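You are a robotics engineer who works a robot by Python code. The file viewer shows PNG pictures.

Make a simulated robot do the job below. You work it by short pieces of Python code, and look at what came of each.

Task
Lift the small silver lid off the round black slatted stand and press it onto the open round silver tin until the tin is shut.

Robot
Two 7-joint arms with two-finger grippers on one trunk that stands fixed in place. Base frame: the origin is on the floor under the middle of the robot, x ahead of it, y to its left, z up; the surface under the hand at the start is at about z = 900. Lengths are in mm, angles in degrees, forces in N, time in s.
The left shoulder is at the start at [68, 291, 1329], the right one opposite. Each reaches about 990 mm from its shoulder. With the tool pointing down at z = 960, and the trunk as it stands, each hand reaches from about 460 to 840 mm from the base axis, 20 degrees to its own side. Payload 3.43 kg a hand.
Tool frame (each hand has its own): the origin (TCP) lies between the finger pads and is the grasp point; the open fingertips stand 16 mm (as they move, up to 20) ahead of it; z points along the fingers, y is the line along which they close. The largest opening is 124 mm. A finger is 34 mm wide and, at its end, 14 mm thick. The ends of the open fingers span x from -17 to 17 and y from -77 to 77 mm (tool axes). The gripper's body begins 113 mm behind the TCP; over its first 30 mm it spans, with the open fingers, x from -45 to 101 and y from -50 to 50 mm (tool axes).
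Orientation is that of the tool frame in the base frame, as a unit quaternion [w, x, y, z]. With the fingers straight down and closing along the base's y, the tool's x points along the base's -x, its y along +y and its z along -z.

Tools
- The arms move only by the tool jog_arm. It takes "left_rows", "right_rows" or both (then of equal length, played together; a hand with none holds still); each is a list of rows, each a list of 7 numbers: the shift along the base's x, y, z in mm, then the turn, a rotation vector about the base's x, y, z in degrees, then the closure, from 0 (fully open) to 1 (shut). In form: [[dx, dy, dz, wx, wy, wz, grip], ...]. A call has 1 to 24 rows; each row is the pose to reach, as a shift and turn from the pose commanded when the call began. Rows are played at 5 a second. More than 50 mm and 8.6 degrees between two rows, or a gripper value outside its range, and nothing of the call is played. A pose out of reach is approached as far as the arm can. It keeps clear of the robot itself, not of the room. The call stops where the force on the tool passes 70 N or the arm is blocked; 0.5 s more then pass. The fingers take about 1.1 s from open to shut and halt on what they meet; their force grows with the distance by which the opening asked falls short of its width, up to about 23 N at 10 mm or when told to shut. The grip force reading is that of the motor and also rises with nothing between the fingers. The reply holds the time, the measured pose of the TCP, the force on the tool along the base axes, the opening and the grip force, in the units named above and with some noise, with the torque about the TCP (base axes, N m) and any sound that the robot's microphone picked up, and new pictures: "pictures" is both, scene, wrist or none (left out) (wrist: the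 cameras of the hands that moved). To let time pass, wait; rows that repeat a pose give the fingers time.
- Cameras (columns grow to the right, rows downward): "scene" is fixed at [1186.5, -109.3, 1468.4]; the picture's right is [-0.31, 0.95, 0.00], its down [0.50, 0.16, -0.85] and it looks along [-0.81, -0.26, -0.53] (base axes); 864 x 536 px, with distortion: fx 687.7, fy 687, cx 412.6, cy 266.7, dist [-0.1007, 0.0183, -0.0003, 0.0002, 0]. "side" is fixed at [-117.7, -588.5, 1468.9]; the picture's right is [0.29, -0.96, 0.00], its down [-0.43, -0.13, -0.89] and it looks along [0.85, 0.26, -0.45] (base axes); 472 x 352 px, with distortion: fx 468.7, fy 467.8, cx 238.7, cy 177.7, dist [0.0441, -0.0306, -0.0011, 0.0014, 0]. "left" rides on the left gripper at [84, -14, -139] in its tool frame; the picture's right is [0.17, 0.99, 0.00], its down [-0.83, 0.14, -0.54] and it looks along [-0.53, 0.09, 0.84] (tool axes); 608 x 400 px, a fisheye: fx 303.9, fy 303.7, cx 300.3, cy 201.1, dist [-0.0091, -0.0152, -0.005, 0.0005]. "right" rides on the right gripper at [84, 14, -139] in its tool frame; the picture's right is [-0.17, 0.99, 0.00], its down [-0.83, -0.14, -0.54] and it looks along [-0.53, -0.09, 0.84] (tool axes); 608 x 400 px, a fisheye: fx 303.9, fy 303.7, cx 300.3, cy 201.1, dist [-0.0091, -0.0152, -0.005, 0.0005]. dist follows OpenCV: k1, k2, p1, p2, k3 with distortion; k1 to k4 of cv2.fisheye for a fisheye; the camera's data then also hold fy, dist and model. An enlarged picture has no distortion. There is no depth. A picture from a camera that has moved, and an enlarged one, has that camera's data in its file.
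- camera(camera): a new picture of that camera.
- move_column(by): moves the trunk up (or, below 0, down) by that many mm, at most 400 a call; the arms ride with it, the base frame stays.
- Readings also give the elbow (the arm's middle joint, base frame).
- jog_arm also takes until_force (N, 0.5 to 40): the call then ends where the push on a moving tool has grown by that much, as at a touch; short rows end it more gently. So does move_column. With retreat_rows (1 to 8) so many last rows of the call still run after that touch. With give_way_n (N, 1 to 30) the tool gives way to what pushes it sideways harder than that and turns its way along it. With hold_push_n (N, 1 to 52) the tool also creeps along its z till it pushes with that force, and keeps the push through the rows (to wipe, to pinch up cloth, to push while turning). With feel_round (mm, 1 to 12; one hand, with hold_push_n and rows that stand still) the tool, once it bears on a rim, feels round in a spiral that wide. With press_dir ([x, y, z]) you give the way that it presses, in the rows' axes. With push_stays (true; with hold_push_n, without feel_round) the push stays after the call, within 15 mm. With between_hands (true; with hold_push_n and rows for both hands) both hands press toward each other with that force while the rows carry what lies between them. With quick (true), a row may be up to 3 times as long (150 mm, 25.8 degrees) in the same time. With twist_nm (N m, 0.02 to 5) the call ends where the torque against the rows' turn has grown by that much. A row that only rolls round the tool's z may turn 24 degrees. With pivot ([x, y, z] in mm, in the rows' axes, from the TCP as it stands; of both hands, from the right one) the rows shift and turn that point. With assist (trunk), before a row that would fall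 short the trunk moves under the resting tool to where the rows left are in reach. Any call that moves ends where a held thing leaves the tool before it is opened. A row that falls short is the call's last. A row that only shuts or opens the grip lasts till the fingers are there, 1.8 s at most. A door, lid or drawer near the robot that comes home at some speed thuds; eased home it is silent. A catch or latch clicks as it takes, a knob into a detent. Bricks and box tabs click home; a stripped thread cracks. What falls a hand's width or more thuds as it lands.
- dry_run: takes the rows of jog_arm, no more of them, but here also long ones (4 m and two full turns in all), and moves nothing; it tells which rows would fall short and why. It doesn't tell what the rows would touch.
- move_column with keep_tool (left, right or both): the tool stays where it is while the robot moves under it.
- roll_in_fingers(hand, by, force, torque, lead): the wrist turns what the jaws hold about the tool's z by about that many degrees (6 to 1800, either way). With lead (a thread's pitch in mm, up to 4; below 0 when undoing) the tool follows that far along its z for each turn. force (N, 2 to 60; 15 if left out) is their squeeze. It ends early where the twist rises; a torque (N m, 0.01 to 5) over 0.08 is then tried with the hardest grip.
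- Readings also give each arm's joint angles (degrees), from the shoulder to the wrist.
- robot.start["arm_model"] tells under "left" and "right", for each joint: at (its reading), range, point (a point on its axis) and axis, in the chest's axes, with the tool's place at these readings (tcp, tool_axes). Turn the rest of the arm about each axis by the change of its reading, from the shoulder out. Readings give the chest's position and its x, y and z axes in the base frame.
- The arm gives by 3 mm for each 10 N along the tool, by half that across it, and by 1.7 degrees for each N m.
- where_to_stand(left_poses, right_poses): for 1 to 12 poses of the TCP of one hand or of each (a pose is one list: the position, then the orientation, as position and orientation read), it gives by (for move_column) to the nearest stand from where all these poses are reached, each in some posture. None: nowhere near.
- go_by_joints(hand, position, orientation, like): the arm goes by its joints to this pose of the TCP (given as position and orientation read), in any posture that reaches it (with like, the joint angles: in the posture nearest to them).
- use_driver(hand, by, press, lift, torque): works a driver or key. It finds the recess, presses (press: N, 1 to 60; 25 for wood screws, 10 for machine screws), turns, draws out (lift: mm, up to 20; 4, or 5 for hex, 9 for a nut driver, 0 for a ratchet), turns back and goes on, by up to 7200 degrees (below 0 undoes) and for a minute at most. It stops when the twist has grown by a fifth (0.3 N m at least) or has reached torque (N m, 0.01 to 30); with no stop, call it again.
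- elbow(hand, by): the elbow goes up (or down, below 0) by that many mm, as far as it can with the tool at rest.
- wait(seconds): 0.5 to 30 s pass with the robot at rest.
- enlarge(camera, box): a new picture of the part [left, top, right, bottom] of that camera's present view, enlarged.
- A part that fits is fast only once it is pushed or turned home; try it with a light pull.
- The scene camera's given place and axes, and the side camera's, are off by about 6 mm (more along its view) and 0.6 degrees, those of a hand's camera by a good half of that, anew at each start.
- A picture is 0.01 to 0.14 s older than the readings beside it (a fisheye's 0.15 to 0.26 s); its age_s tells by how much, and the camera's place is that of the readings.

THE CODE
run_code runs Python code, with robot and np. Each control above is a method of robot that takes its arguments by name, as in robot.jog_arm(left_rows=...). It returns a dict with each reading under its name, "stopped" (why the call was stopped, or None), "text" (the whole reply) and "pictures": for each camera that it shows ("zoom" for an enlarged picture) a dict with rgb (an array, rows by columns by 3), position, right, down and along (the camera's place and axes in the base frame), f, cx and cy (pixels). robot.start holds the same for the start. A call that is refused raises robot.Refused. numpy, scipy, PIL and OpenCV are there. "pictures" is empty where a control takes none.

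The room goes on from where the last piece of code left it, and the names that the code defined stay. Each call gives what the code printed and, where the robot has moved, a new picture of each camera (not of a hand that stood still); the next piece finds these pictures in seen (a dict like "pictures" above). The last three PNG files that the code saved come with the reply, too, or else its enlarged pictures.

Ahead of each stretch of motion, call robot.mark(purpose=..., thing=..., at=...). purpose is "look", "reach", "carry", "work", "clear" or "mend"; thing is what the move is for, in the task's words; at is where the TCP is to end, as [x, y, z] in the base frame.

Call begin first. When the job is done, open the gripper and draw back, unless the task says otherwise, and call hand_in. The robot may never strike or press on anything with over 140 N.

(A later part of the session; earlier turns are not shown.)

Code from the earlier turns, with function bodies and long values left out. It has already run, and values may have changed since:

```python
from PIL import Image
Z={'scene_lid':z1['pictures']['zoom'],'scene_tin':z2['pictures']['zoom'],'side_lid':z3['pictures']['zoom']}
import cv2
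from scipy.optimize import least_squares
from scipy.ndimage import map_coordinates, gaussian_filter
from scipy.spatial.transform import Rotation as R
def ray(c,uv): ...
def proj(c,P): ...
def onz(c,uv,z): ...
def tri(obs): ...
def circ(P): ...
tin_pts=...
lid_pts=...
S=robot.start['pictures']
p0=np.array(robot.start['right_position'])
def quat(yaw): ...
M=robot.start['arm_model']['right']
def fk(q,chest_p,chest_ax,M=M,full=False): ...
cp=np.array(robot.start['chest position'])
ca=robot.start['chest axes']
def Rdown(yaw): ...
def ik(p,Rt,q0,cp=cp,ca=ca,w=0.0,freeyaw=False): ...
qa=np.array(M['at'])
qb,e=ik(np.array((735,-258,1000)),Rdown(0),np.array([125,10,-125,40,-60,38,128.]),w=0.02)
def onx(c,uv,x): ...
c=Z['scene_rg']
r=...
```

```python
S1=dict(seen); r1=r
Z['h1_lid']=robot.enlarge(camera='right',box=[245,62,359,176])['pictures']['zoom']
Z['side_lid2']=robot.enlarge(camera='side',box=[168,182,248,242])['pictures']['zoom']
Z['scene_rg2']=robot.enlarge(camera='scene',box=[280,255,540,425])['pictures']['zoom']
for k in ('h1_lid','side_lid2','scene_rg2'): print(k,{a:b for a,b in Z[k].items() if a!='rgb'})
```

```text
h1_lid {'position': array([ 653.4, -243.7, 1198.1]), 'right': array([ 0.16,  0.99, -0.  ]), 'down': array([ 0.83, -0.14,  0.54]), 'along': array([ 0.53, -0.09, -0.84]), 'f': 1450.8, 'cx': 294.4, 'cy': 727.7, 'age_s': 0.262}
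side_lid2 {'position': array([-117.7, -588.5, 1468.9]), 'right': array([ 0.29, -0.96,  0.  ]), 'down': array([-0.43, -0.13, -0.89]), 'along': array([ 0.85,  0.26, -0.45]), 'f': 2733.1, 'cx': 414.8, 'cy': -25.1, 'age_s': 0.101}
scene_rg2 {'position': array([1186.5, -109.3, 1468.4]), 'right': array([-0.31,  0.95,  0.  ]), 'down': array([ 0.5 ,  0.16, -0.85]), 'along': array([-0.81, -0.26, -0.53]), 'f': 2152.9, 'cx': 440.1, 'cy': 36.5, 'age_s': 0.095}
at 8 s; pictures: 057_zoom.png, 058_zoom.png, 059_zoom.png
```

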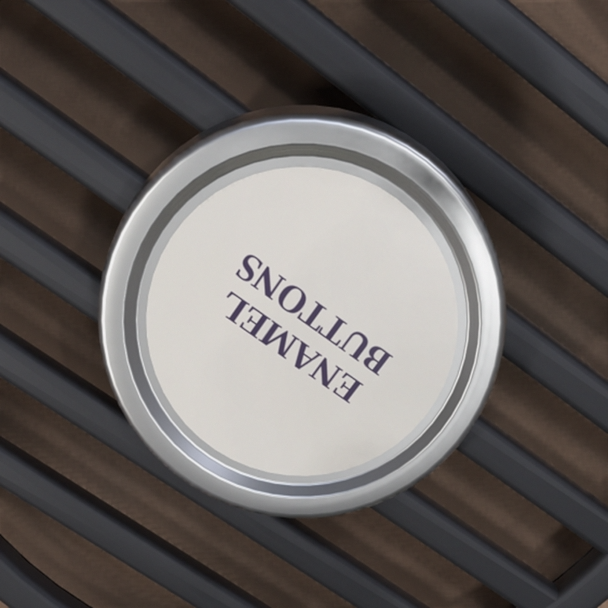

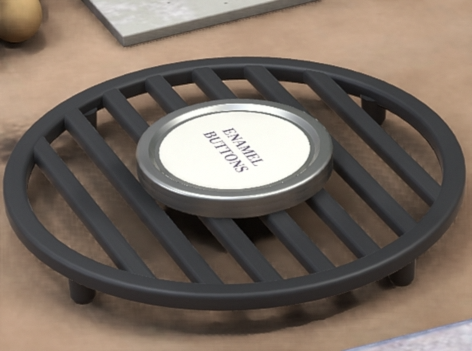

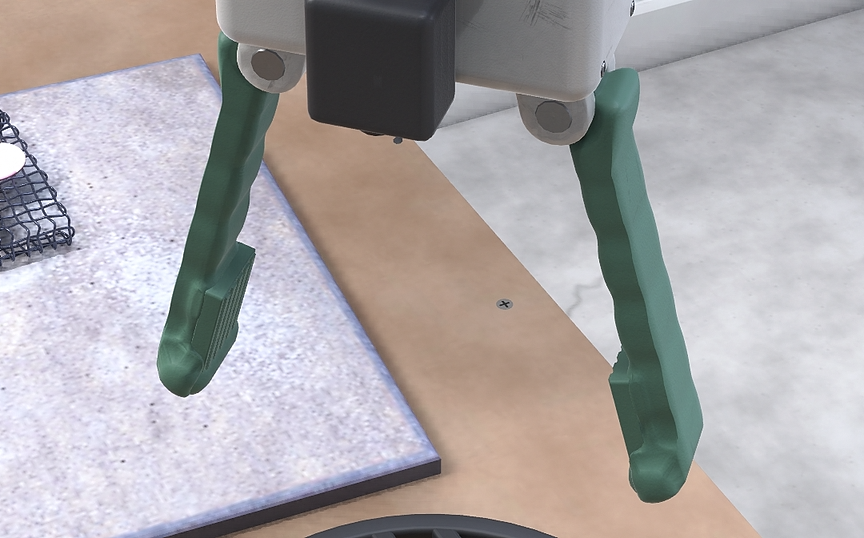

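```python
def label_contour(z,seed,thr):
    g=z['rgb'].astype(float).min(2)
    m=(g>thr).astype(np.uint8)
    m=cv2.morphologyEx(m,cv2.MORPH_OPEN,np.ones((3,3),np.uint8))
    n,l=cv2.connectedComponents(m)
    mm=(l==l[seed[1],seed[0]]).astype(np.uint8)
    cs,_=cv2.findContours(mm,cv2.RETR_EXTERNAL,cv2.CHAIN_APPROX_NONE)
    return max(cs,key=len).reshape(-1,2).astype(float)
print(Z['h1_lid']['rgb'][[160,164,170,200],300],Z['scene_lid']['rgb'][[200,376,370],430],Z['side_lid2']['rgb'][[150],190])
LC={'h1_lid':label_contour(Z['h1_lid'],(300,210),188),'scene_lid':label_contour(Z['scene_lid'],(520,250),225),'side_lid2':label_contour(Z['side_lid2'],(185,150),200)}
for z in (920,925,930,935):
    for k,p in LC.items(): print(z,k,np.round(circ(onz(Z[k],p,z)),2))
# stand outer ring top
p1=np.array(r1['right_position'])
c=Z['scene_rg2']
print('pivots',onx(c,[(268,64),(553,116)],p1[0]+12)-p1)
print('hand pivots',onx(S1['right'],[(154,375),(436,363)],p1[0]-12)-p1)
print('hand pivots',onx(S['right'],[(154,375),(436,363)],p0[0]-12)-p0)
```

```text
[[180 180 181]
 [176 177 177]
 [214 210 204]
 [215 212 207]] [[254 254 255]
 [154 160 171]
 [246 247 246]] [[254 254 246]]
920 h1_lid [ 738.91 -255.98   30.39    0.48]
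920 scene_lid [ 734.66 -258.35   29.48    0.1 ]
920 side_lid2 [ 752.17 -248.01   29.48    0.18]
925 h1_lid [ 737.37 -255.76   29.84    0.47]
925 scene_lid [ 738.78 -257.     29.21    0.1 ]
925 side_lid2 [ 744.24 -251.11   29.21    0.18]
930 h1_lid [ 735.83 -255.54   29.3     0.46]
930 scene_lid [ 742.9  -255.64   28.94    0.1 ]
930 side_lid2 [ 736.32 -254.21   28.94    0.18]
935 h1_lid [ 734.29 -255.31   28.75    0.45]
935 scene_lid [ 747.02 -254.28   28.67    0.1 ]
935 side_lid2 [ 728.4  -257.31   28.67    0.17]
pivots [[ 12.   -41.5  103.24]
 [ 12.    35.78 102.92]]
hand pivots [[-12.   -42.23 106.21]
 [-12.    34.95 107.01]]
hand pivots [[-12.   -42.58 107.42]
 [-12.    35.04 108.33]]
at 8 s; pictures: none, as the robot has not moved
```

```python
Z['h_pL']=robot.enlarge(camera='right',box=[115,340,195,400])['pictures']['zoom']
Z['h_pR']=robot.enlarge(camera='right',box=[396,330,476,400])['pictures']['zoom']
Z['side_rg2']=robot.enlarge(camera='side',box=[145,80,270,172])['pictures']['zoom']
for k in ('h_pL','h_pR','h1_lid'): print(Z[k]['position']-p1, [np.round(Z[k][a],4).tolist() for a in ('right','down','along')])
print(S1['right']['position']-p1,S['right']['position']-p0,Z['right_tin']['position']-p0)
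```

```text
[-84.1  12.6 137.8] [[0.1622, 0.9868, -0.0012], [0.8315, -0.136, 0.5386], [0.5313, -0.0884, -0.8426]]
[-84.1  12.6 137.8] [[0.1622, 0.9868, -0.0012], [0.8315, -0.136, 0.5386], [0.5313, -0.0884, -0.8426]]
[-84.1  12.6 137.8] [[0.1622, 0.9868, -0.0012], [0.8315, -0.136, 0.5386], [0.5313, -0.0884, -0.8426]]
[-84.1  12.6 137.8] [-84.4  12.9 139.2] [-84.4  12.9 139.2]
at 8 s; pictures: 060_zoom.png, 061_zoom.png, 062_zoom.png
```

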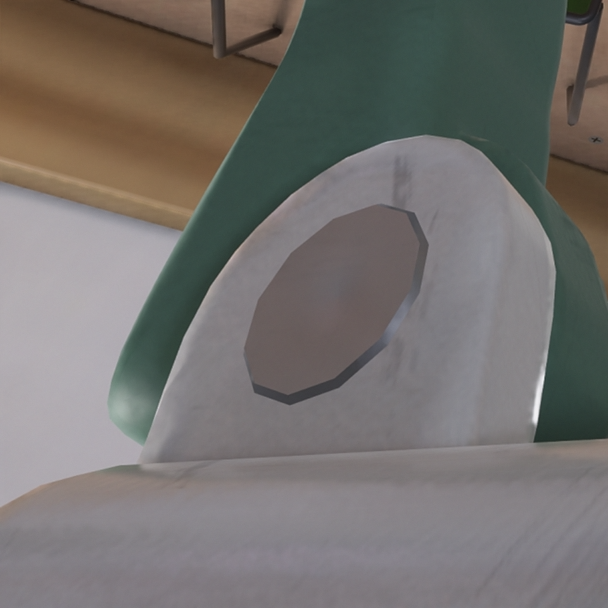

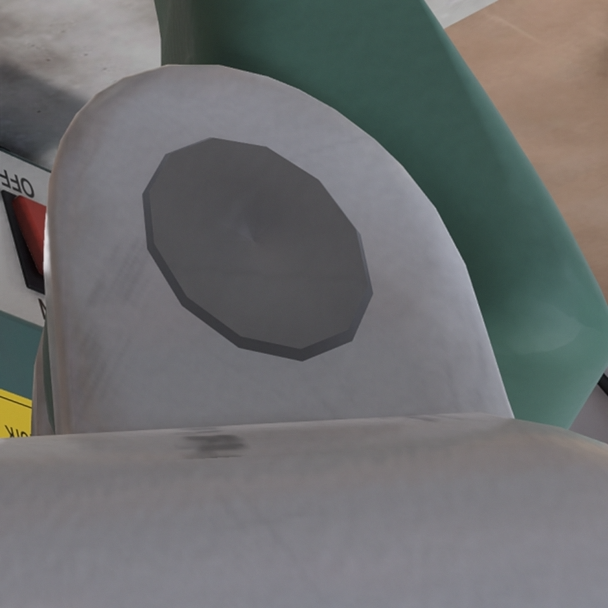

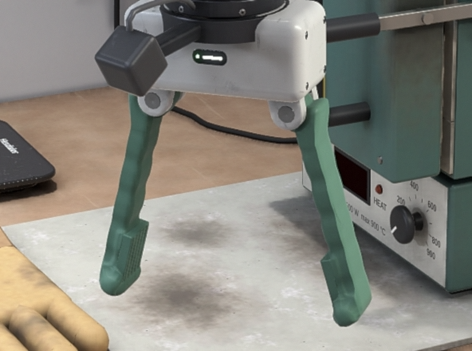

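```python
def adj(c,d):
    Rm=R.from_rotvec(np.radians(d[3:6])).as_matrix()
    o=dict(c);o['position']=c['position']+d[:3]
    for a in ('right','down','along'): o[a]=Rm@c[a]
    return o
def rerr(c,uv,P):
    d=ray(c,uv)[0];v=P-c['position'];return v-d*(v@d)
def cerr(c,pts,C):
    x,y,r_,s=circ(onz(c,pts,C[2]));return np.array([x-C[0],y-C[1],(r_-C[3])*2])
LC['h1_lid']=np.array([(146,320),(165,246),(222,187),(300,166),(385,186),(445,243),(466,320),(445,398),(385,456),(305,477),(225,456),(167,398)],float)
Z['side_rg']['position']
piv=[('scene',Z['scene_rg'],(268,95),0,(1,-1)),('scene',Z['scene_rg'],(497,114),0,(1,1)),
('scene',Z['scene_rg2'],(268,64),1,(1,-1)),('scene',Z['scene_rg2'],(553,116),1,(1,1)),
('side',Z['side_rg'],(301,134),0,(-1,-1)),('side',Z['side_rg2'],(286,114),1,(-1,-1)),('side',Z['side_rg2'],(152,101),1,(-1,1)),
('right',Z['h_pL'],(334,296),1,(-1,-1)),('right',Z['h_pR'],(256,240),1,(-1,1))]
poses=[p0,p1]
circs=[('scene',Z['scene_tin'],tin_pts['scene_tin'],0),('side',Z['side_tin'],tin_pts['side_tin'],0),('right',Z['right_tin'],tin_pts['right_tin'],0),('left',Z['left_tin'],tin_pts['left_tin'],0),
('scene',Z['scene_lid'],LC['scene_lid'][::10],1),('side',Z['side_lid2'],LC['side_lid2'][::5],1),('right',Z['h1_lid'],LC['h1_lid'],1)]
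names=['scene','side','right','left']
def unpack(x):
    D={n:x[6*i:6*i+6] for i,n in enumerate(names)}
    return D,x[24:27],x[27:35].reshape(2,4),x[35:].reshape(-1,3)
def res(x):
    D,g,C,dp=unpack(x);o=[]
    for n in names:
        s=1 if n in('scene','side') else .55
        o+= [D[n][:3]/(4*s),D[n][3:]/(0.4*s)]
    o.append(dp.ravel()/0.7)
    for n,c,uv,i,(sx,sy) in piv:
        o.append(rerr(adj(c,D[n]),uv,poses[i]+dp[i]+g*np.array([sx,sy,1]))/0.5)
    for n,c,pts,i in circs:
        o.append(cerr(adj(c,D[n]),pts,C[i])/0.6)
    return np.concatenate(o)
def solve():
    x0=np.r_[np.zeros(24),14,38,106,637,-589,931,35,738,-255,928,29,np.zeros(3*len(poses))]
    s=least_squares(res,x0);sd=np.sqrt(np.diag(np.linalg.inv(s.jac.T@s.jac)))
    print(s.cost,unpack(s.x),'\nsd',unpack(sd)[1:3]);return unpack(s.x)
D,g,C,dp=solve()
cs=adj(Z['scene_lid'],D['scene'])
bot=[(250,325),(290,388),(350,424),(430,437),(500,427),(560,398),(605,343)]
for z in range(914,934,2):
    P=onz(cs,bot,z);P2=onz(cs,lid_pts,z)
    print(z,np.hypot(P[:,0]-C[1][0],P[:,1]-C[1][1]),np.round(circ(P2),1))
```

```text
7.563780849326864 ({'scene': array([-3.25, -1.99, -0.96,  0.45,  0.15, -0.05]), 'side': array([ 1.29, -1.26,  0.76,  0.1 ,  0.22,  0.02]), 'right': array([ 0.2 ,  3.11, -1.4 , -0.21,  0.04, -0.07]), 'left': array([ 0.88, -0.87,  1.46, -0.19, -0.13,  0.04])}, array([ 13.49,  38.12, 105.97]), array([[ 636.8 , -588.44,  930.32,   34.78],
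       [ 736.46, -253.61,  927.26,   29.21]]), array([[-0.09,  0.09, -0.16],
       [ 0.04, -0.22,  0.16]])) 
sd (array([1.25, 0.25, 1.86]), array([[1.27, 1.27, 2.19, 0.17],
       [1.09, 0.95, 2.18, 0.19]]))
914 [36.9  35.52 34.53 33.76 34.2  35.38 36.7 ] [ 724.6 -257.4   38.8    0.2]
916 [37.14 36.49 35.93 35.33 35.64 36.44 37.11] [ 726.3 -256.8   38.6    0.2]
918 [37.44 37.5  37.34 36.9  37.08 37.54 37.58] [ 727.9 -256.3   38.5    0.2]
920 [37.82 38.55 38.77 38.48 38.54 38.67 38.12] [ 729.6 -255.8   38.4    0.2]
922 [38.27 39.64 40.2  40.05 40.   39.84 38.73] [ 731.3 -255.3   38.2    0.2]
924 [38.78 40.77 41.65 41.62 41.48 41.03 39.39] [ 732.9 -254.7   38.1    0.2]
926 [39.36 41.93 43.11 43.19 42.96 42.25 40.12] [ 734.6 -254.2   37.9    0.2]
928 [40.   43.11 44.58 44.77 44.45 43.5  40.89] [ 736.2 -253.7   37.8    0.2]
930 [40.7  44.33 46.05 46.34 45.94 44.77 41.72] [ 737.9 -253.2   37.7    0.2]
932 [41.46 45.57 47.53 47.91 47.45 46.07 42.6 ] [ 739.5 -252.6   37.5    0.2]
at 8 s; pictures: none, as the robot has not moved
```

```python
cmd=np.array([738,-256,1060.])
def ease(n): 
    s=np.arange(1,n+1)/n; return s*s*(3-2*s)
def brief(r):
    print({k:r[k] for k in r if k.startswith('right_') and 'elbow' not in k or k in('stopped','time_s')})
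    print([l for l in r['text'].split('\n') if not l.startswith(('left_','right_','chest','trunk','time'))])
tgt=np.array([736.8,-253.5,947])
rows=[list((tgt-cmd)*s)+[0,0,0,0.24*s] for s in ease(8)]
print(robot.dry_run(right_rows=rows)['text'])
robot.mark(purpose='reach',thing='small silver lid',at=[736.8,-253.5,941])
r2=robot.jog_arm(right_rows=rows);brief(r2);cmd=tgt
Z['s2']=robot.enlarge(camera='scene',box=[330,415,490,525])['pictures']['zoom']
Z['d2']=robot.enlarge(camera='side',box=[168,175,248,235])['pictures']['zoom']
Z['h2']=robot.enlarge(camera='right',box=[175,60,425,260])['pictures']['zoom']
```

```text
every row is in reach
{'stopped': None, 'time_s': 9.6, 'right_position': [736.4, -253.5, 947.5], 'right_orientation': [0.0, 0.0, 1.0, 0.001], 'right_force': [0.0, -0.3, 0.6], 'right_ft_torque': [-0.05, -0.04, 0.0], 'right_gripper_width': 95.7, 'right_finger_force': 0.1, 'right_joint angles': [119.2, 4.6, -134.2, 37.6, -63.4, 36.5, 130.0]}
["right joints allow a turn about the tool's z of: [60.0, -310.0]"]
at 10 s; pictures: scene, right, side, 065_zoom.png, 066_zoom.png, 067_zoom.png
```

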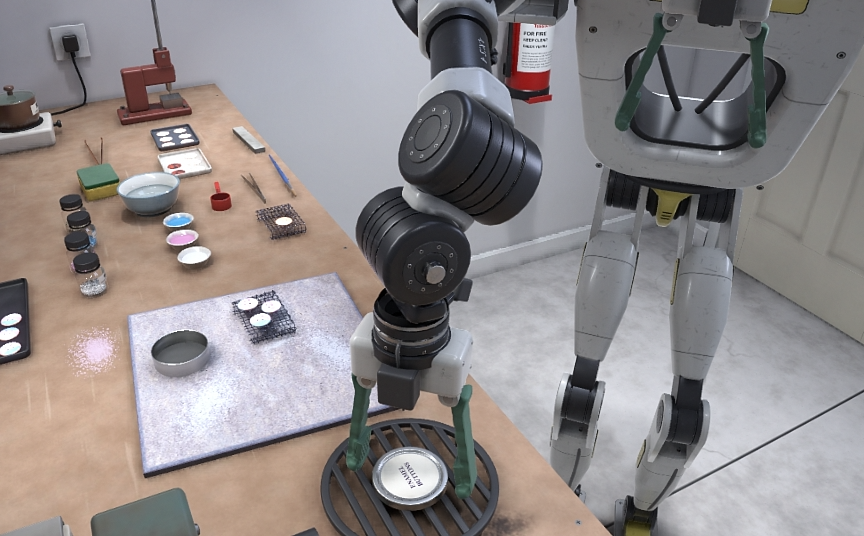

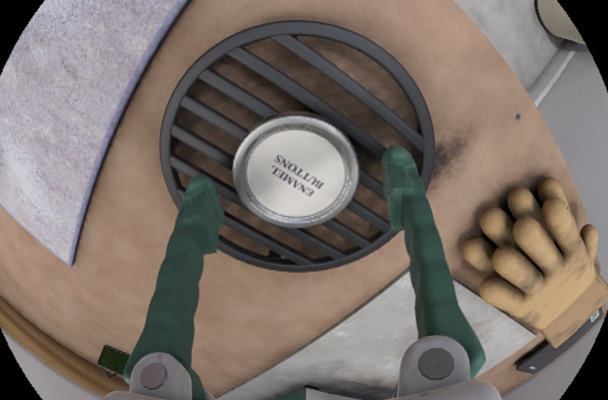

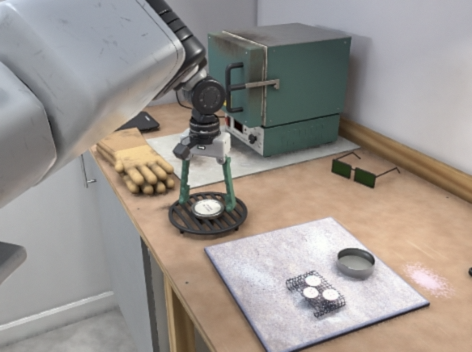

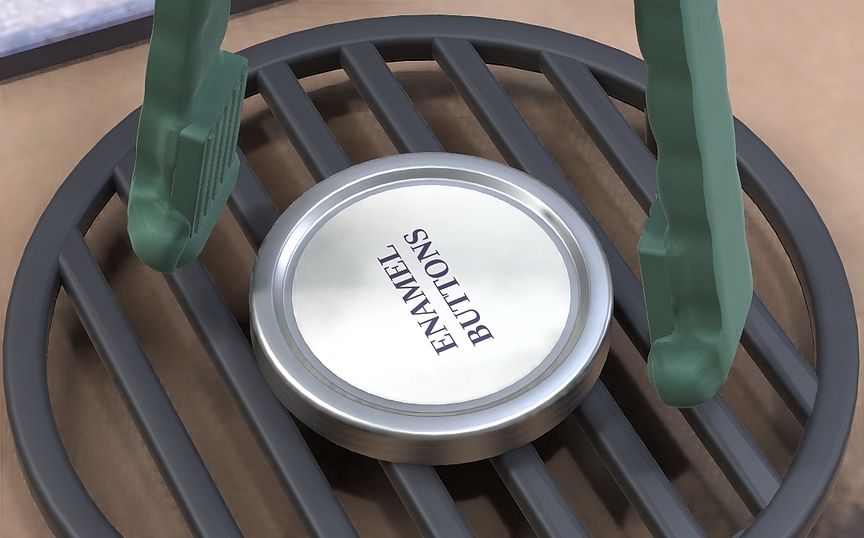

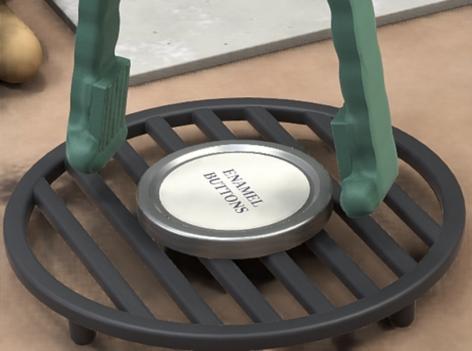

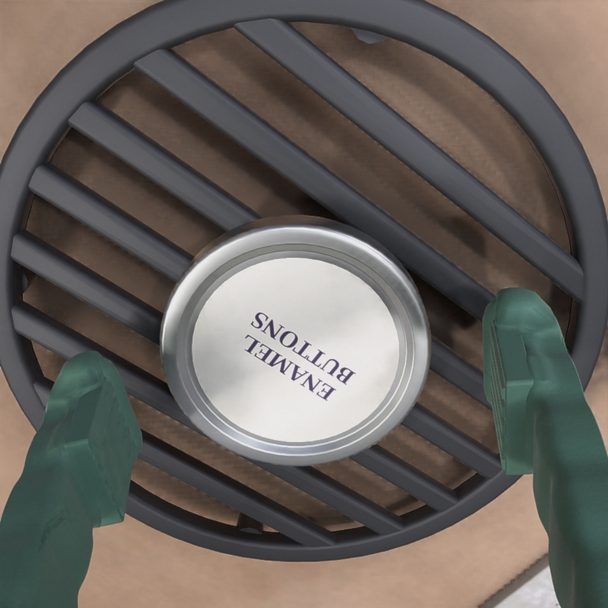

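```python
p2=np.array(r2['right_position'])
LC['h2']=np.array([(191,350),(205,305),(245,269),(296,257),(350,270),(386,304),(399,350),(385,397),(346,431),(296,442),(243,430),(205,396)],float)
circs.append(('right',Z['h2'],LC['h2'],1))
D,g,C,dp=solve()
print(Z['h2']['position']-p2)
for n,k,pts in [('scene','s2',[(150,268),(165,273),(668,405),(682,408)]),('side','d2',[(80,172),(88,173),(350,215),(357,217)]),('right','h2',[(85,351),(510,288)])]:
    c=adj(Z[k],D[n])
    for uv in pts:
        d=ray(c,uv)[0];nn=np.array([-d[2],0,d[0]]);nn/=np.linalg.norm(nn)
        if nn[2]>0: nn=-nn
        h=nn@(c['position']-p2)
        print(n,uv,nn,round(h,1),[round((h-rho-(17-rho)*abs(nn[0]))/abs(nn[2])+rho,1) for rho in (4,8,12,17)])
```

```text
9.966175704045455 ({'scene': array([-3.68, -1.68, -1.27,  0.42,  0.15, -0.03]), 'side': array([ 0.26, -1.34,  1.8 ,  0.09,  0.29, -0.01]), 'right': array([ 0.63,  3.29, -1.51, -0.25,  0.15, -0.12]), 'left': array([ 0.61, -0.95,  1.35, -0.19, -0.11,  0.01])}, array([ 13.08,  38.16, 105.66]), array([[ 636.21, -588.9 ,  929.77,   34.78],
       [ 735.86, -253.87,  926.63,   29.17]]), array([[-0.04,  0.04, -0.1 ],
       [ 0.02, -0.19,  0.1 ]])) 
sd (array([1.22, 0.25, 1.85]), array([[1.22, 1.24, 2.13, 0.17],
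       [1.05, 0.87, 2.12, 0.18]]))
[-83.6  13.5 138.5]
scene (150, 268) [ 0.78  0.   -0.63] 22.8 [np.float64(17.8), np.float64(20.4), np.float64(23.0), np.float64(26.3)]
scene (165, 273) [ 0.78  0.   -0.63] 23.0 [np.float64(18.1), np.float64(20.7), np.float64(23.3), np.float64(26.6)]
scene (668, 405) [ 0.78  0.   -0.63] 22.8 [np.float64(17.8), np.float64(20.4), np.float64(23.0), np.float64(26.2)]
scene (682, 408) [ 0.78  0.   -0.63] 22.7 [np.float64(17.6), np.float64(20.2), np.float64(22.8), np.float64(26.0)]
side (80, 172) [-0.54 -0.   -0.84] 20.1 [np.float64(14.8), np.float64(16.6), np.float64(18.4), np.float64(20.7)]
side (88, 173) [-0.54 -0.   -0.84] 20.0 [np.float64(14.7), np.float64(16.5), np.float64(18.3), np.float64(20.6)]
side (350, 215) [-0.54 -0.   -0.84] 20.3 [np.float64(15.0), np.float64(16.8), np.float64(18.6), np.float64(20.9)]
side (357, 217) [-0.54 -0.   -0.84] 20.6 [np.float64(15.4), np.float64(17.2), np.float64(19.0), np.float64(21.3)]
right (85, 351) [-0.91 -0.   -0.4 ] 20.5 [np.float64(15.3), np.float64(18.4), np.float64(21.6), np.float64(25.5)]
right (510, 288) [-0.91 -0.   -0.41] 19.8 [np.float64(13.6), np.float64(16.8), np.float64(19.9), np.float64(23.9)]
at 10 s; pictures: none, as the robot has not moved
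```

```python
robot.mark(purpose='reach',thing='small silver lid',at=[736.3,-253.8,939.8])
r3=robot.jog_arm(right_rows=[[-0.3,-0.2,-4,0,0,0,0.28],[-0.5,-0.3,-7.2,0,0,0,0.33],[-0.5,-0.3,-7.2,0,0,0,0.42],[-0.5,-0.3,-7.2,0,0,0,0.6]],until_force=6)
brief(r3)
Z['s3']=robot.enlarge(camera='scene',box=[330,415,490,525])['pictures']['zoom']
Z['d3']=robot.enlarge(camera='side',box=[168,175,248,235])['pictures']['zoom']
Z['h3']=robot.enlarge(camera='right',box=[205,85,385,265])['pictures']['zoom']
```

```text
{'stopped': None, 'time_s': 11.1, 'right_position': [736.3, -253.4, 939.9], 'right_orientation': [0.0, 0.0, 1.0, 0.001], 'right_force': [0.0, 0.1, 0.0], 'right_mean force': [-0.28, -0.14, -0.25], 'right_ft_torque': [0.0, -0.02, -0.01], 'right_gripper_width': 78.6, 'right_finger_force': 22.3, 'right_joint angles': [118.5, 4.7, -134.0, 37.4, -63.1, 36.0, 130.0]}
["right joints allow a turn about the tool's z of: [60.0, -310.0]"]
at 11 s; pictures: scene, right, side, 070_zoom.png, 071_zoom.png, 072_zoom.png
```

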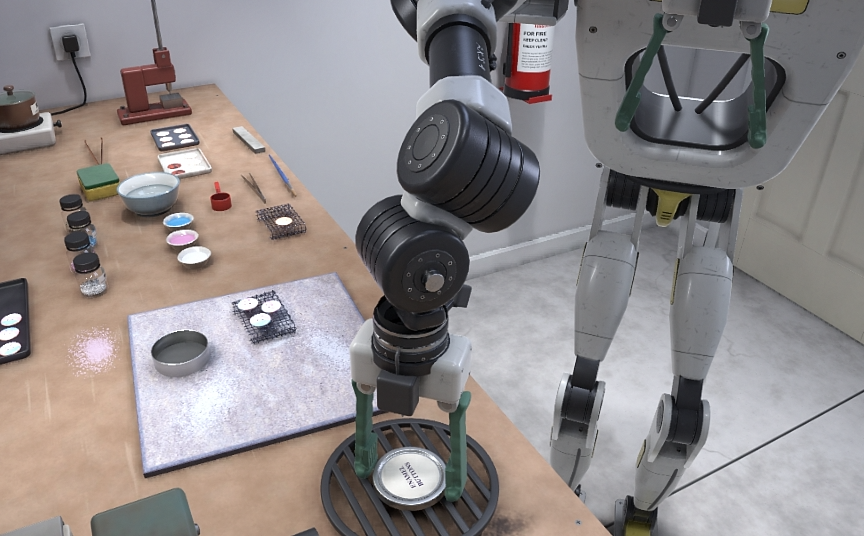

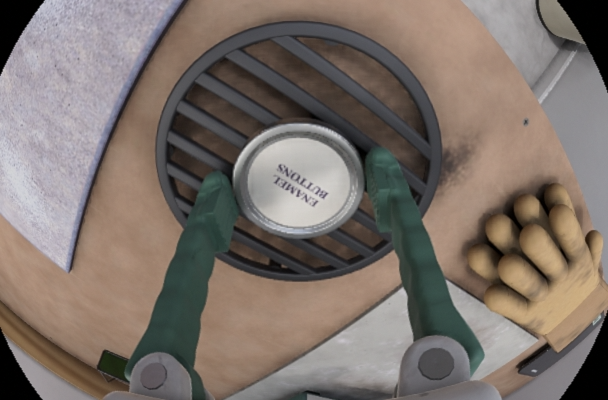

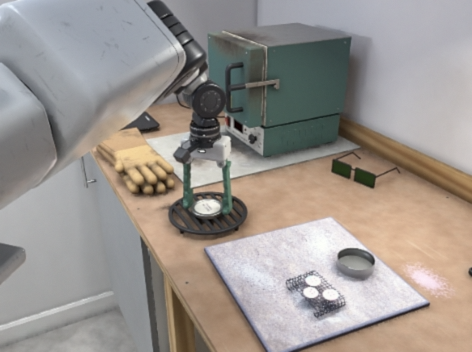

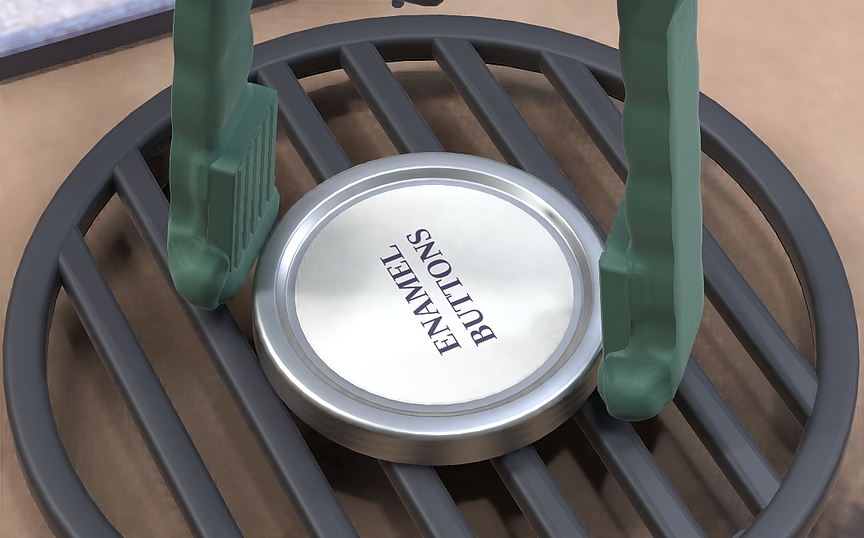

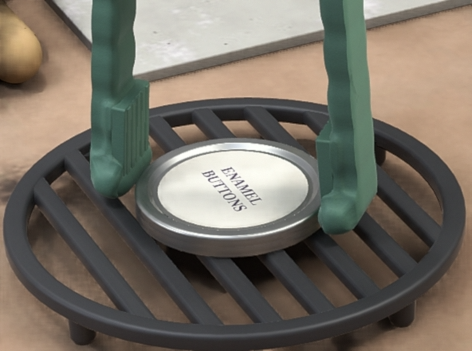

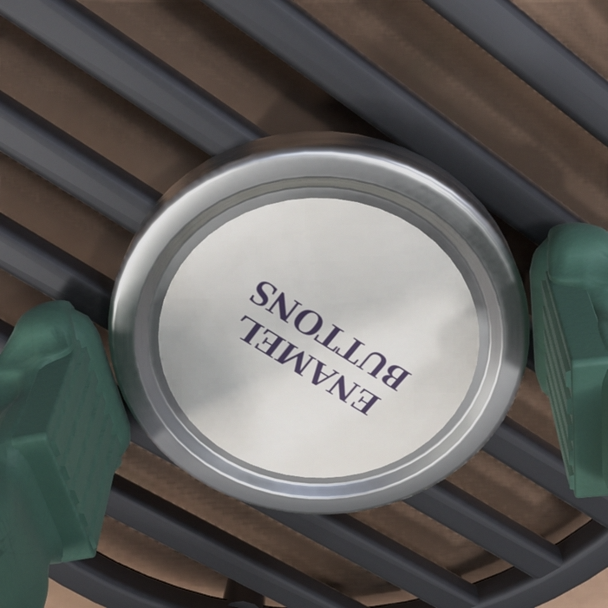

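```python
cmd=np.array([736.3,-253.8,939.8])
tgt=np.array([636.5,-589.1,964.])
n=16;rows=[]
for i in range(1,n+1):
    t=i/n
    u=np.clip((t-0.1)/0.85,0,1);s=u*u*(3-2*u)
    a=np.clip(t/0.35,0,1);a=a*a*(3-2*a)
    b=np.clip((t-0.62)/0.38,0,1);b=b*b*(3-2*b)
    z=55*a-(55-(tgt[2]-cmd[2]))*b
    rows.append([(tgt[0]-cmd[0])*s,(tgt[1]-cmd[1])*s,z,0,0,0,0.6])
dr=robot.dry_run(right_rows=rows)['text'];print(dr)
if 'every row' in dr:
    robot.mark(purpose='carry',thing='small silver lid',at=[636.5,-589.1,951])
    r4=robot.jog_arm(right_rows=rows);brief(r4);cmd=tgt
    Z['s4']=robot.enlarge(camera='scene',box=[110,290,250,385])['pictures']['zoom']
    Z['d4']=robot.enlarge(camera='side',box=[316,223,396,283])['pictures']['zoom']
    Z['h4']=robot.enlarge(camera='right',box=[205,85,385,265])['pictures']['zoom']
```

```text
every row is in reach
{'stopped': None, 'time_s': 14.8, 'right_position': [636.2, -587.1, 965.5], 'right_orientation': [0.001, -0.001, 1.0, -0.003], 'right_force': [-0.3, 0.2, -0.2], 'right_ft_torque': [0.01, -0.01, 0.0], 'right_gripper_width': 78.6, 'right_finger_force': 21.9, 'right_joint angles': [125.5, 43.2, -129.8, 53.4, -67.5, 24.9, 102.5]}
["right joints allow a turn about the tool's z of: [80.0, -280.0]"]
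at 15 s; pictures: scene, right, side, 076_zoom.png, 077_zoom.png, 078_zoom.png
```

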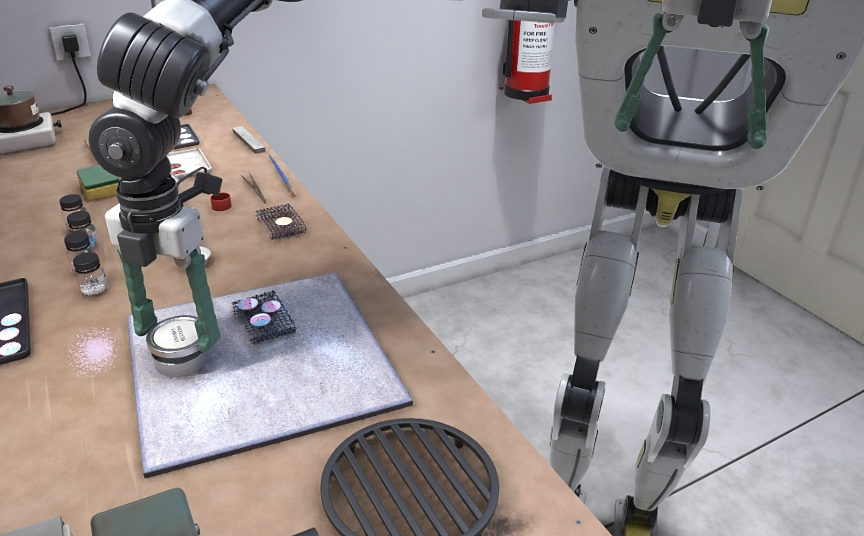

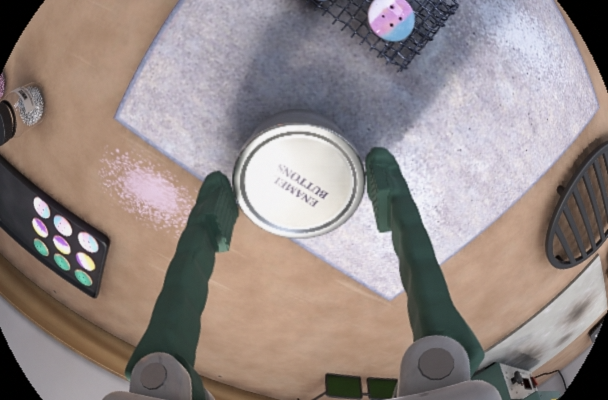

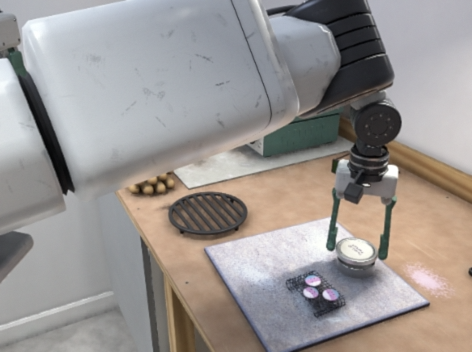

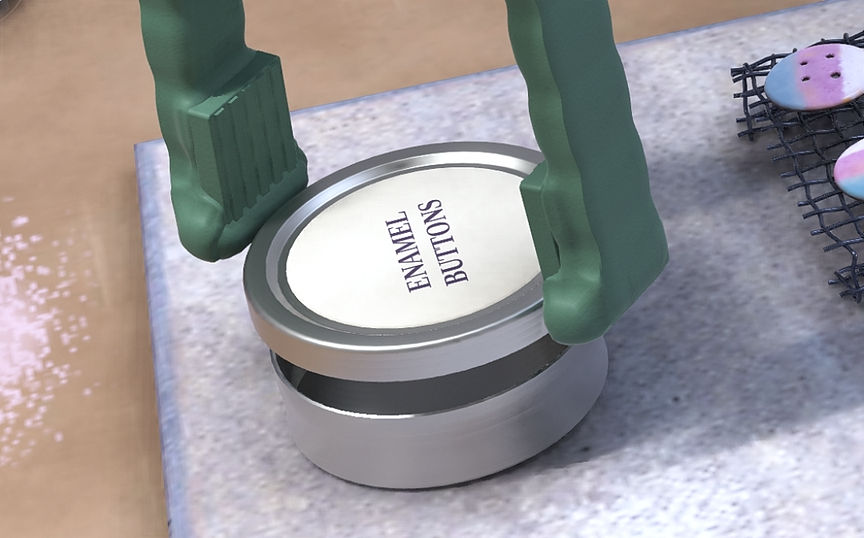

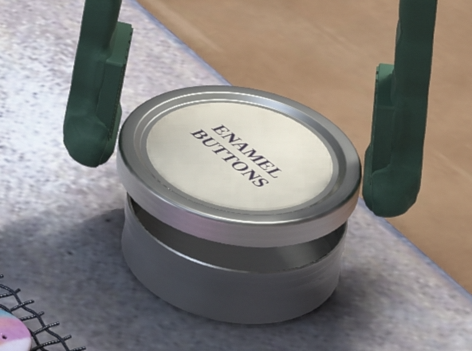

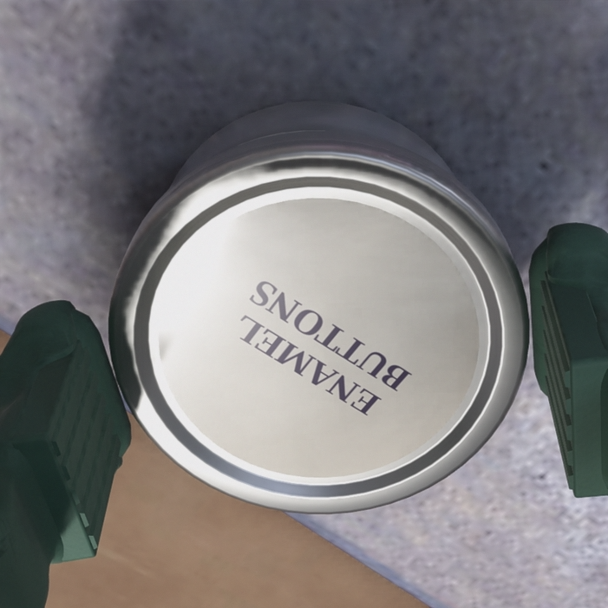

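```python
Z['s5']=robot.enlarge(camera='scene',box=[120,295,240,385])['pictures']['zoom']
Z['d5']=robot.enlarge(camera='side',box=[316,223,396,283])['pictures']['zoom']
print(robot.camera(camera='right')['pictures']['right']['position'],Z['h4']['position'],Z['h3']['position'])
def edgefit(c,C0,sign,w=1.6,angs=np.arange(0,360,3),mingrad=8,it=3,show=None):
    # radial edge search in the plane z=C0[2]; sign=-1: bright inside -> darker outside
    g=gaussian_filter(c['rgb'].astype(float).mean(2),0.7);x,y,z,r_=C0
    for k in range(it):
        pts=[];rr=np.arange(-w,w+.01,0.05)
        for a in np.radians(angs):
            P=np.c_[x+(r_+rr)*np.cos(a),y+(r_+rr)*np.sin(a),np.full(len(rr),z)]
            uv=proj(c,P);v=map_coordinates(g,[uv[:,1],uv[:,0]],order=3,prefilter=False)
            d=np.gradient(v)/np.linalg.norm(uv[1]-uv[0]);d=np.abs(d) if sign==0 else sign*d
            j=d.argmax()
            if d[j]>mingrad and 0<j<len(rr)-1: pts.append(P[j])
        P=np.array(pts)
        s=least_squares(lambda q:np.hypot(P[:,0]-q[0],P[:,1]-q[1])-q[2],[x,y,r_],loss='cauchy',f_scale=0.15)
        x,y,r_=s.x;w=max(0.7,w*0.6)
    good=np.abs(s.fun)<0.3
    return proj(c,P[good])
cs=adj(Z['s5'],D['scene']);cd=adj(Z['d5'],D['side'])
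zl=C[1][2]+965.3-939.9
def init(c,pts,z): x,y,r_,s=circ(onz(c,pts,z));return [x,y,z,r_]
i_s=init(adj(Z['s4'],D['scene']),[(286,268),(330,205),(400,175),(460,166),(510,172),(500,300),(440,322),(380,327),(320,315)],zl)
i_d=init(cd,[(146,140),(170,110),(220,101),(290,119),(333,168),(310,200),(262,209),(190,193)],zl)
print(i_s,i_d)
e_s=edgefit(cs,i_s,-1,w=1.0);e_d=edgefit(cd,i_d,-1,w=1.0,mingrad=4)
for z in (zl-1,zl,zl+1):
    print(round(z,1),len(e_s),np.round(circ(onz(cs,e_s,z)),2),len(e_d),np.round(circ(onz(cd,e_d,z)),2))
# tin: inner edge of rim (dark inside -> bright)
T={}
for n,k in (('scene','scene_tin'),('side','side_tin'),('right','right_tin')):
    c=adj(Z[k],D[n]);i0=init(c,tin_pts[k],C[0][2]);i0[3]-=0.6
    T[k]=edgefit(c,i0,1,w=1.2)
    print(k,len(T[k]),[np.round(circ(onz(c,T[k],C[0][2]+dz)),2) for dz in (-1,0,1)])
def draw(c,pts,name):
    im=cv2.resize(c['rgb'].copy(),None,fx=2,fy=2)
    for u,v in pts: cv2.circle(im,(int(round(2*u+.5)),int(round(2*v+.5))),1,(255,0,0),-1)
    Image.fromarray(im).save(name)
draw(cs,e_s,'a.png');draw(Z['scene_tin'],T['scene_tin'],'b.png');draw(Z['side_tin'],T['side_tin'],'c.png')
```

```text
[ 551.3 -574.9 1102.3] [ 551.3 -574.9 1102.3] [ 651.6 -240.8 1079.5]
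[np.float64(637.9043203600366), np.float64(-586.1163617298382), np.float64(952.0340036667377), np.float64(29.07484767019883)] [np.float64(633.198541207025), np.float64(-587.7120872048688), np.float64(952.0340036667377), np.float64(29.16085205332383)]
951.0 96 [ 637.01 -587.08   29.11    0.08] 120 [ 634.16 -587.76   29.15    0.05]
952.0 96 [ 638.07 -586.16   29.05    0.08] 120 [ 632.71 -587.77   29.1     0.05]
953.0 96 [ 639.12 -585.24   28.99    0.08] 120 [ 631.27 -587.77   29.04    0.05]
scene_tin 102 [array([ 635.35, -590.32,   33.98,    0.13]), array([ 636.36, -589.43,   33.92,    0.13]), array([ 637.38, -588.54,   33.85,    0.13])]
side_tin 66 [array([ 637.85, -589.32,   34.11,    0.13]), array([ 636.45, -589.33,   34.05,    0.13]), array([ 635.06, -589.33,   33.98,    0.13])]
right_tin 52 [array([ 636.38, -588.88,   34.83,    0.13]), array([ 635.45, -588.55,   34.74,    0.13]), array([ 634.52, -588.22,   34.65,    0.13])]
at 15 s; pictures: a.png, b.png, c.png
```

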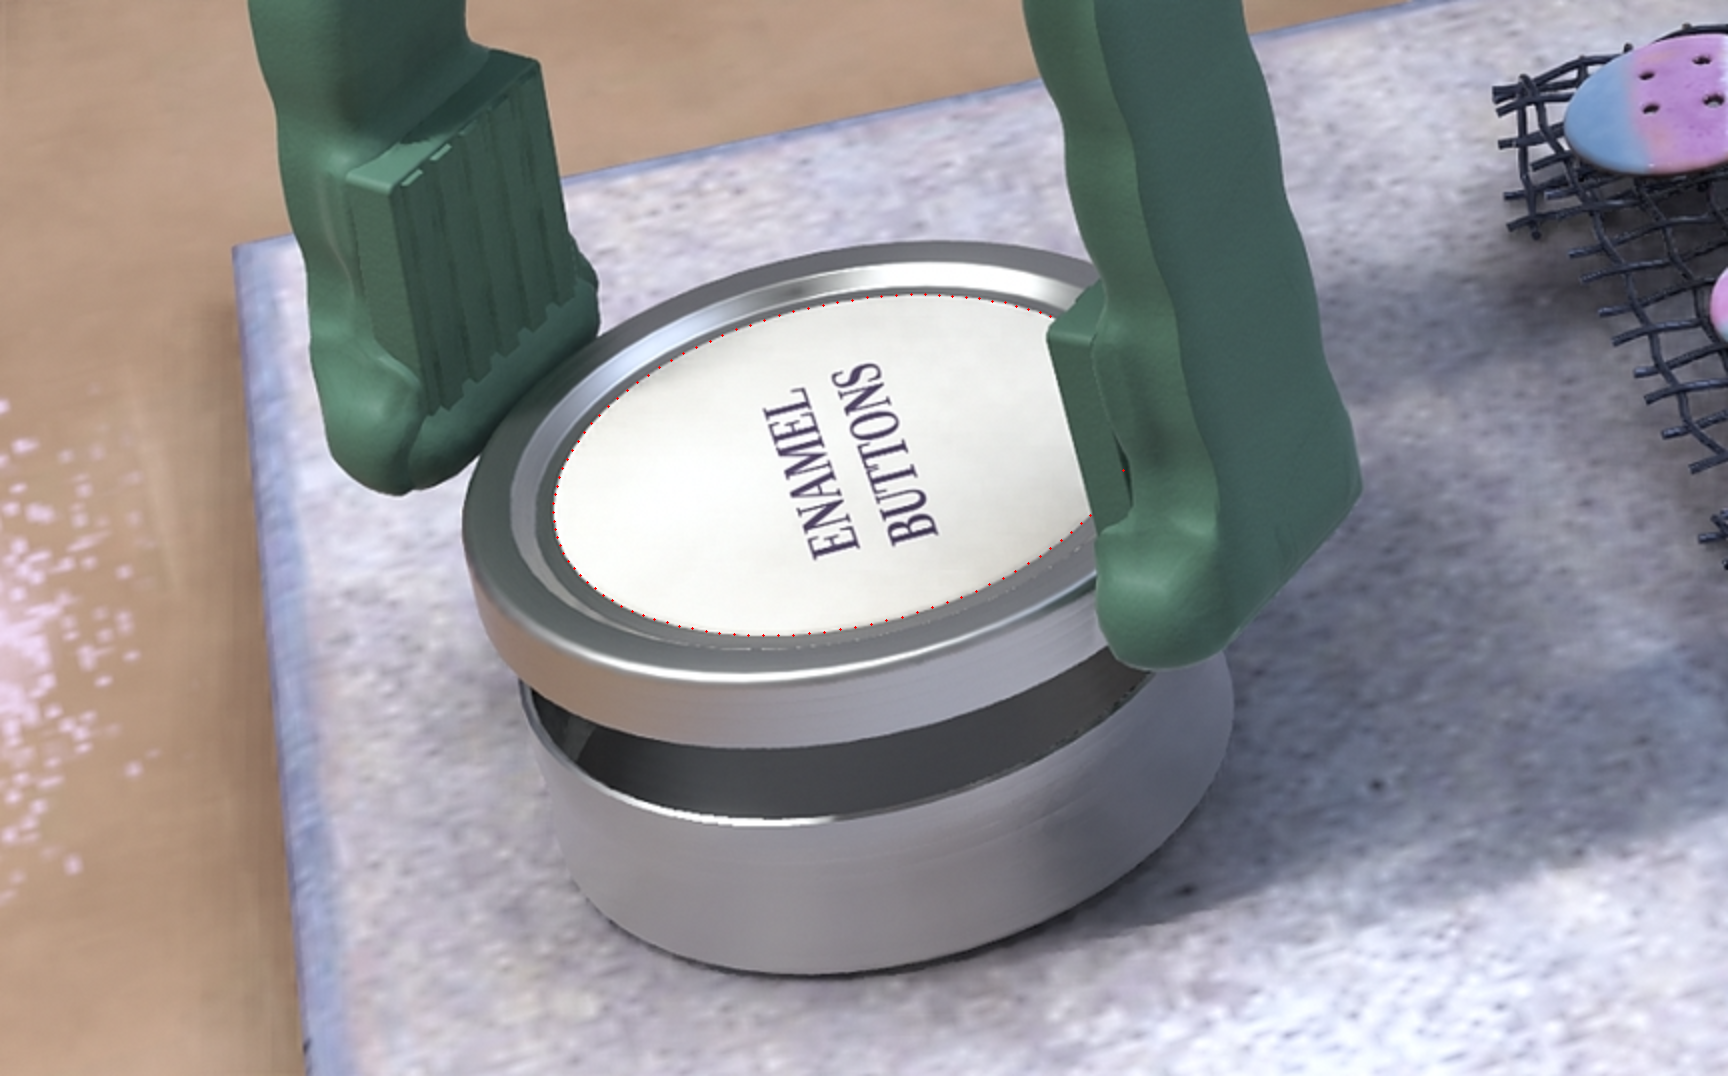

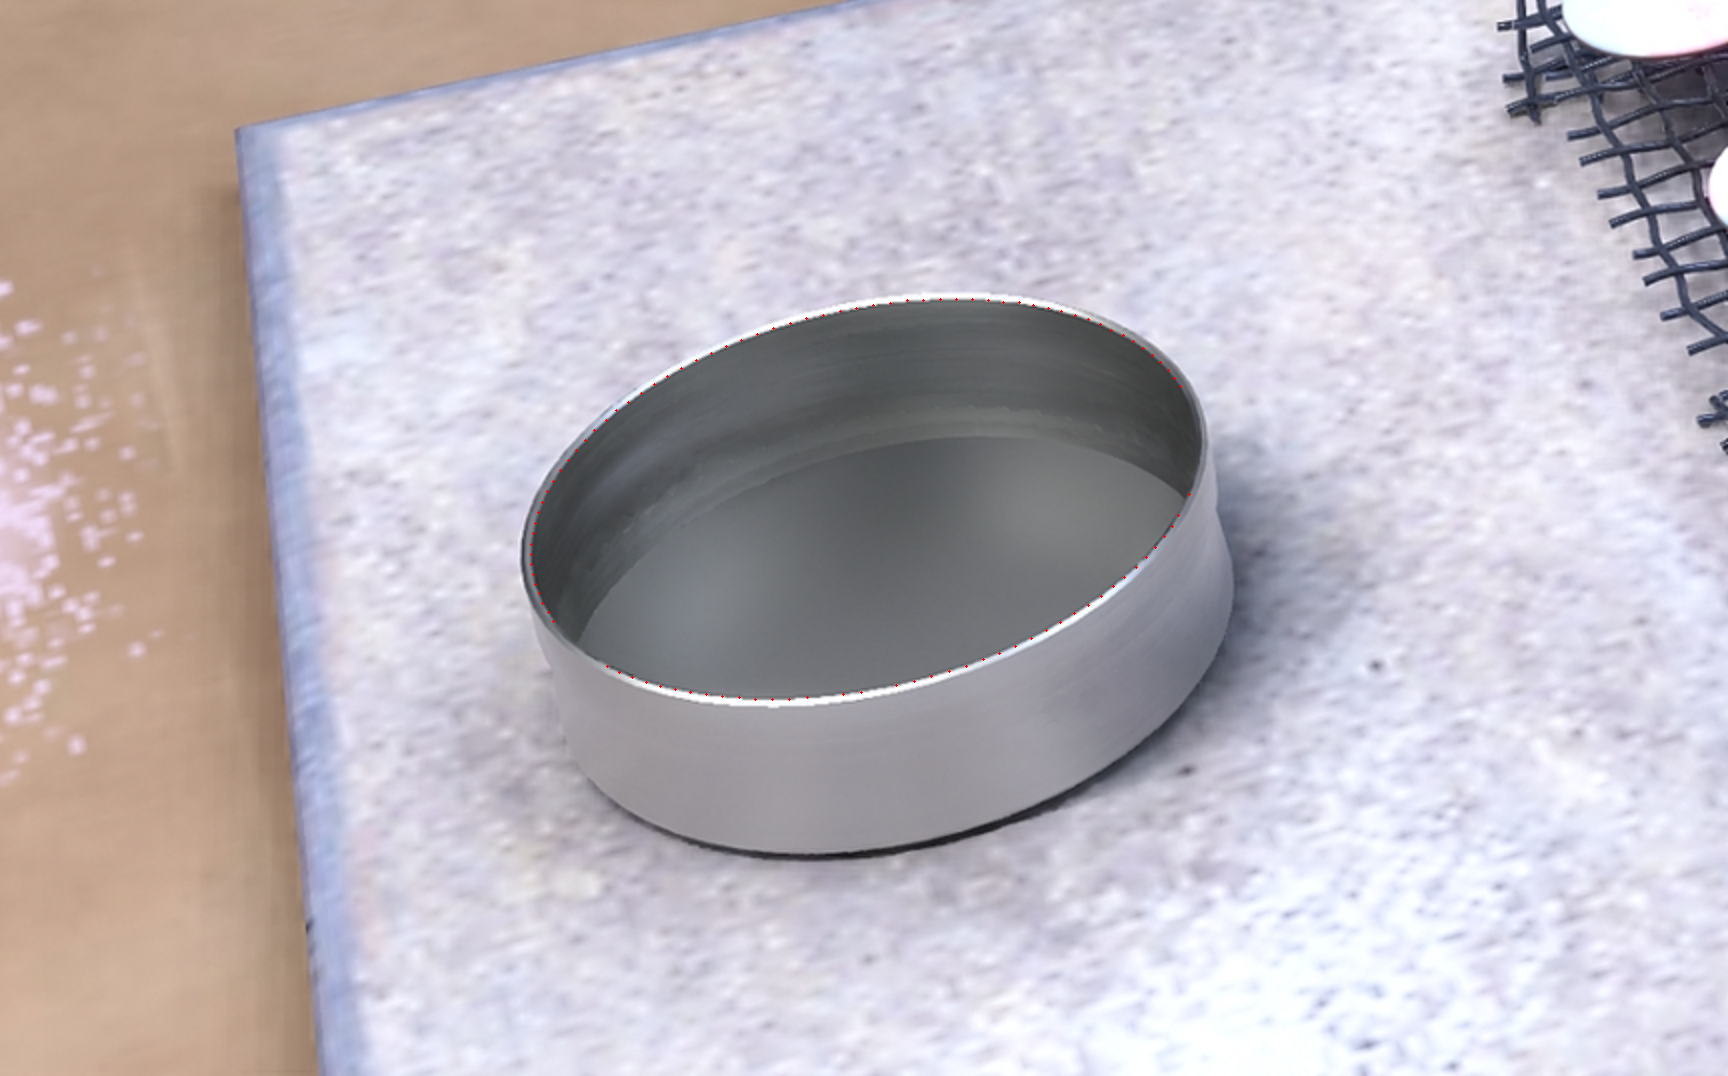

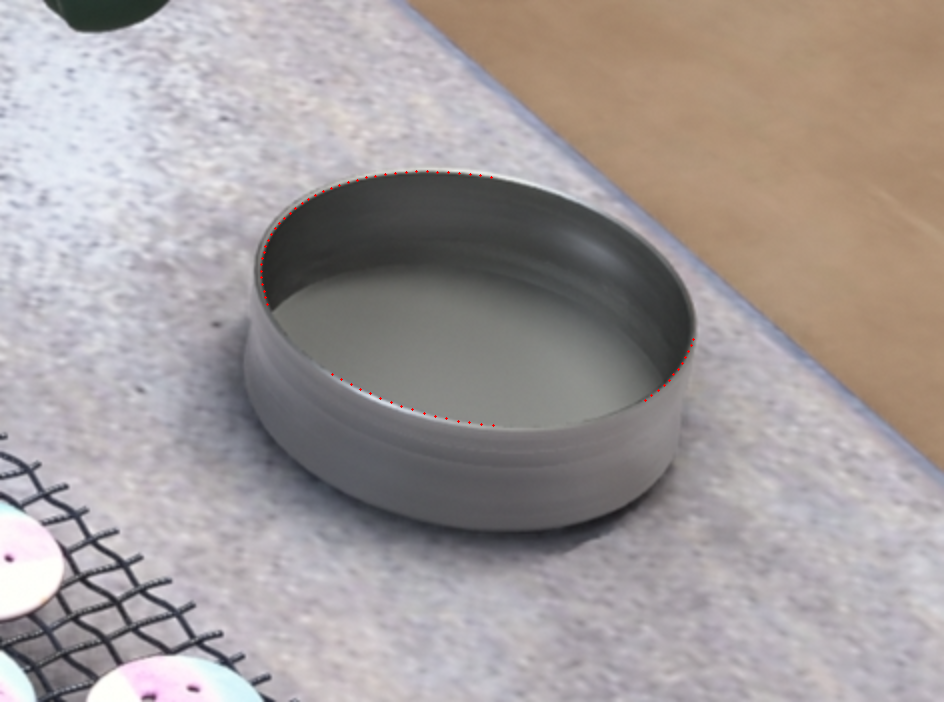

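```python
def measure(zguess,xy=(636.3,-589.0),hand=True):
    a=robot.enlarge(camera='scene',box=[120,300,240,390])['pictures']['zoom']
    b=robot.enlarge(camera='side',box=[316,228,396,288])['pictures']['zoom']
    h=robot.enlarge(camera='right',box=[205,85,385,265])['pictures']['zoom'] if hand else None
    out=[]
    for n,c0 in (('scene',a),('side',b)):
        c=adj(c0,D[n]);g_=gaussian_filter(c['rgb'].astype(float).mean(2),1)
        an=np.radians(np.arange(0,360,6));best=None
        for dx in np.arange(-7,7.1,.5):
            for dy in np.arange(-7,7.1,.5):
                v=[]
                for rr in (28.3,29.9):
                    uv=proj(c,np.c_[xy[0]+dx+rr*np.cos(an),xy[1]+dy+rr*np.sin(an),np.full(len(an),zguess)])
                    v.append(map_coordinates(g_,[uv[:,1],uv[:,0]],order=1))
                sc=np.clip(v[0]-v[1],-40,40).mean()+0.1*v[0].mean()
                if best is None or sc>best[0]: best=(sc,dx,dy)
        out.append((c,edgefit(c,[xy[0]+best[1],xy[1]+best[2],zguess,29.15],-1,w=0.9,mingrad=4)))
    def f(q): return np.concatenate([np.hypot(*(onz(c,e,q[2])[:,:2]-q[:2]).T)-q[3] for c,e in out])
    s=least_squares(f,[xy[0],xy[1],zguess,29.15])
    print('label',s.x,'rms',s.fun.std().round(2),[len(e) for c,e in out],'offset from tin rim',s.x[:3]-[636.4,-589.37,929.8])
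    return a,b,h,out
robot.mark(purpose='carry',thing='small silver lid',at=[637,-590.2,951])
d=np.array([0.5,-1.1,-10.])
r5=robot.jog_arm(right_rows=[list(d*s)+[0,0,0,0.6] for s in (0.35,0.75,1)],until_force=4);brief(r5);cmd=cmd+d
m5=measure(940)
```

```text
{'stopped': None, 'time_s': 15.7, 'right_position': [638.2, -590.7, 953.8], 'right_orientation': [0.001, -0.001, 1.0, -0.002], 'right_force': [1.1, 0.4, -1.0], 'right_ft_torque': [0.02, 0.04, -0.01], 'right_gripper_width': 78.6, 'right_finger_force': 22.7, 'right_joint angles': [122.7, 43.2, -126.3, 50.9, -68.8, 23.4, 100.3]}
["right joints allow a turn about the tool's z of: [80.0, -280.0]"]
label [ 636.69 -589.86  939.77   29.21] rms 0.15 [96, 120] offset from tin rim [ 0.29 -0.49  9.97]
at 16 s; pictures: scene, right, side, 084_zoom.png, 085_zoom.png, 086_zoom.png
```

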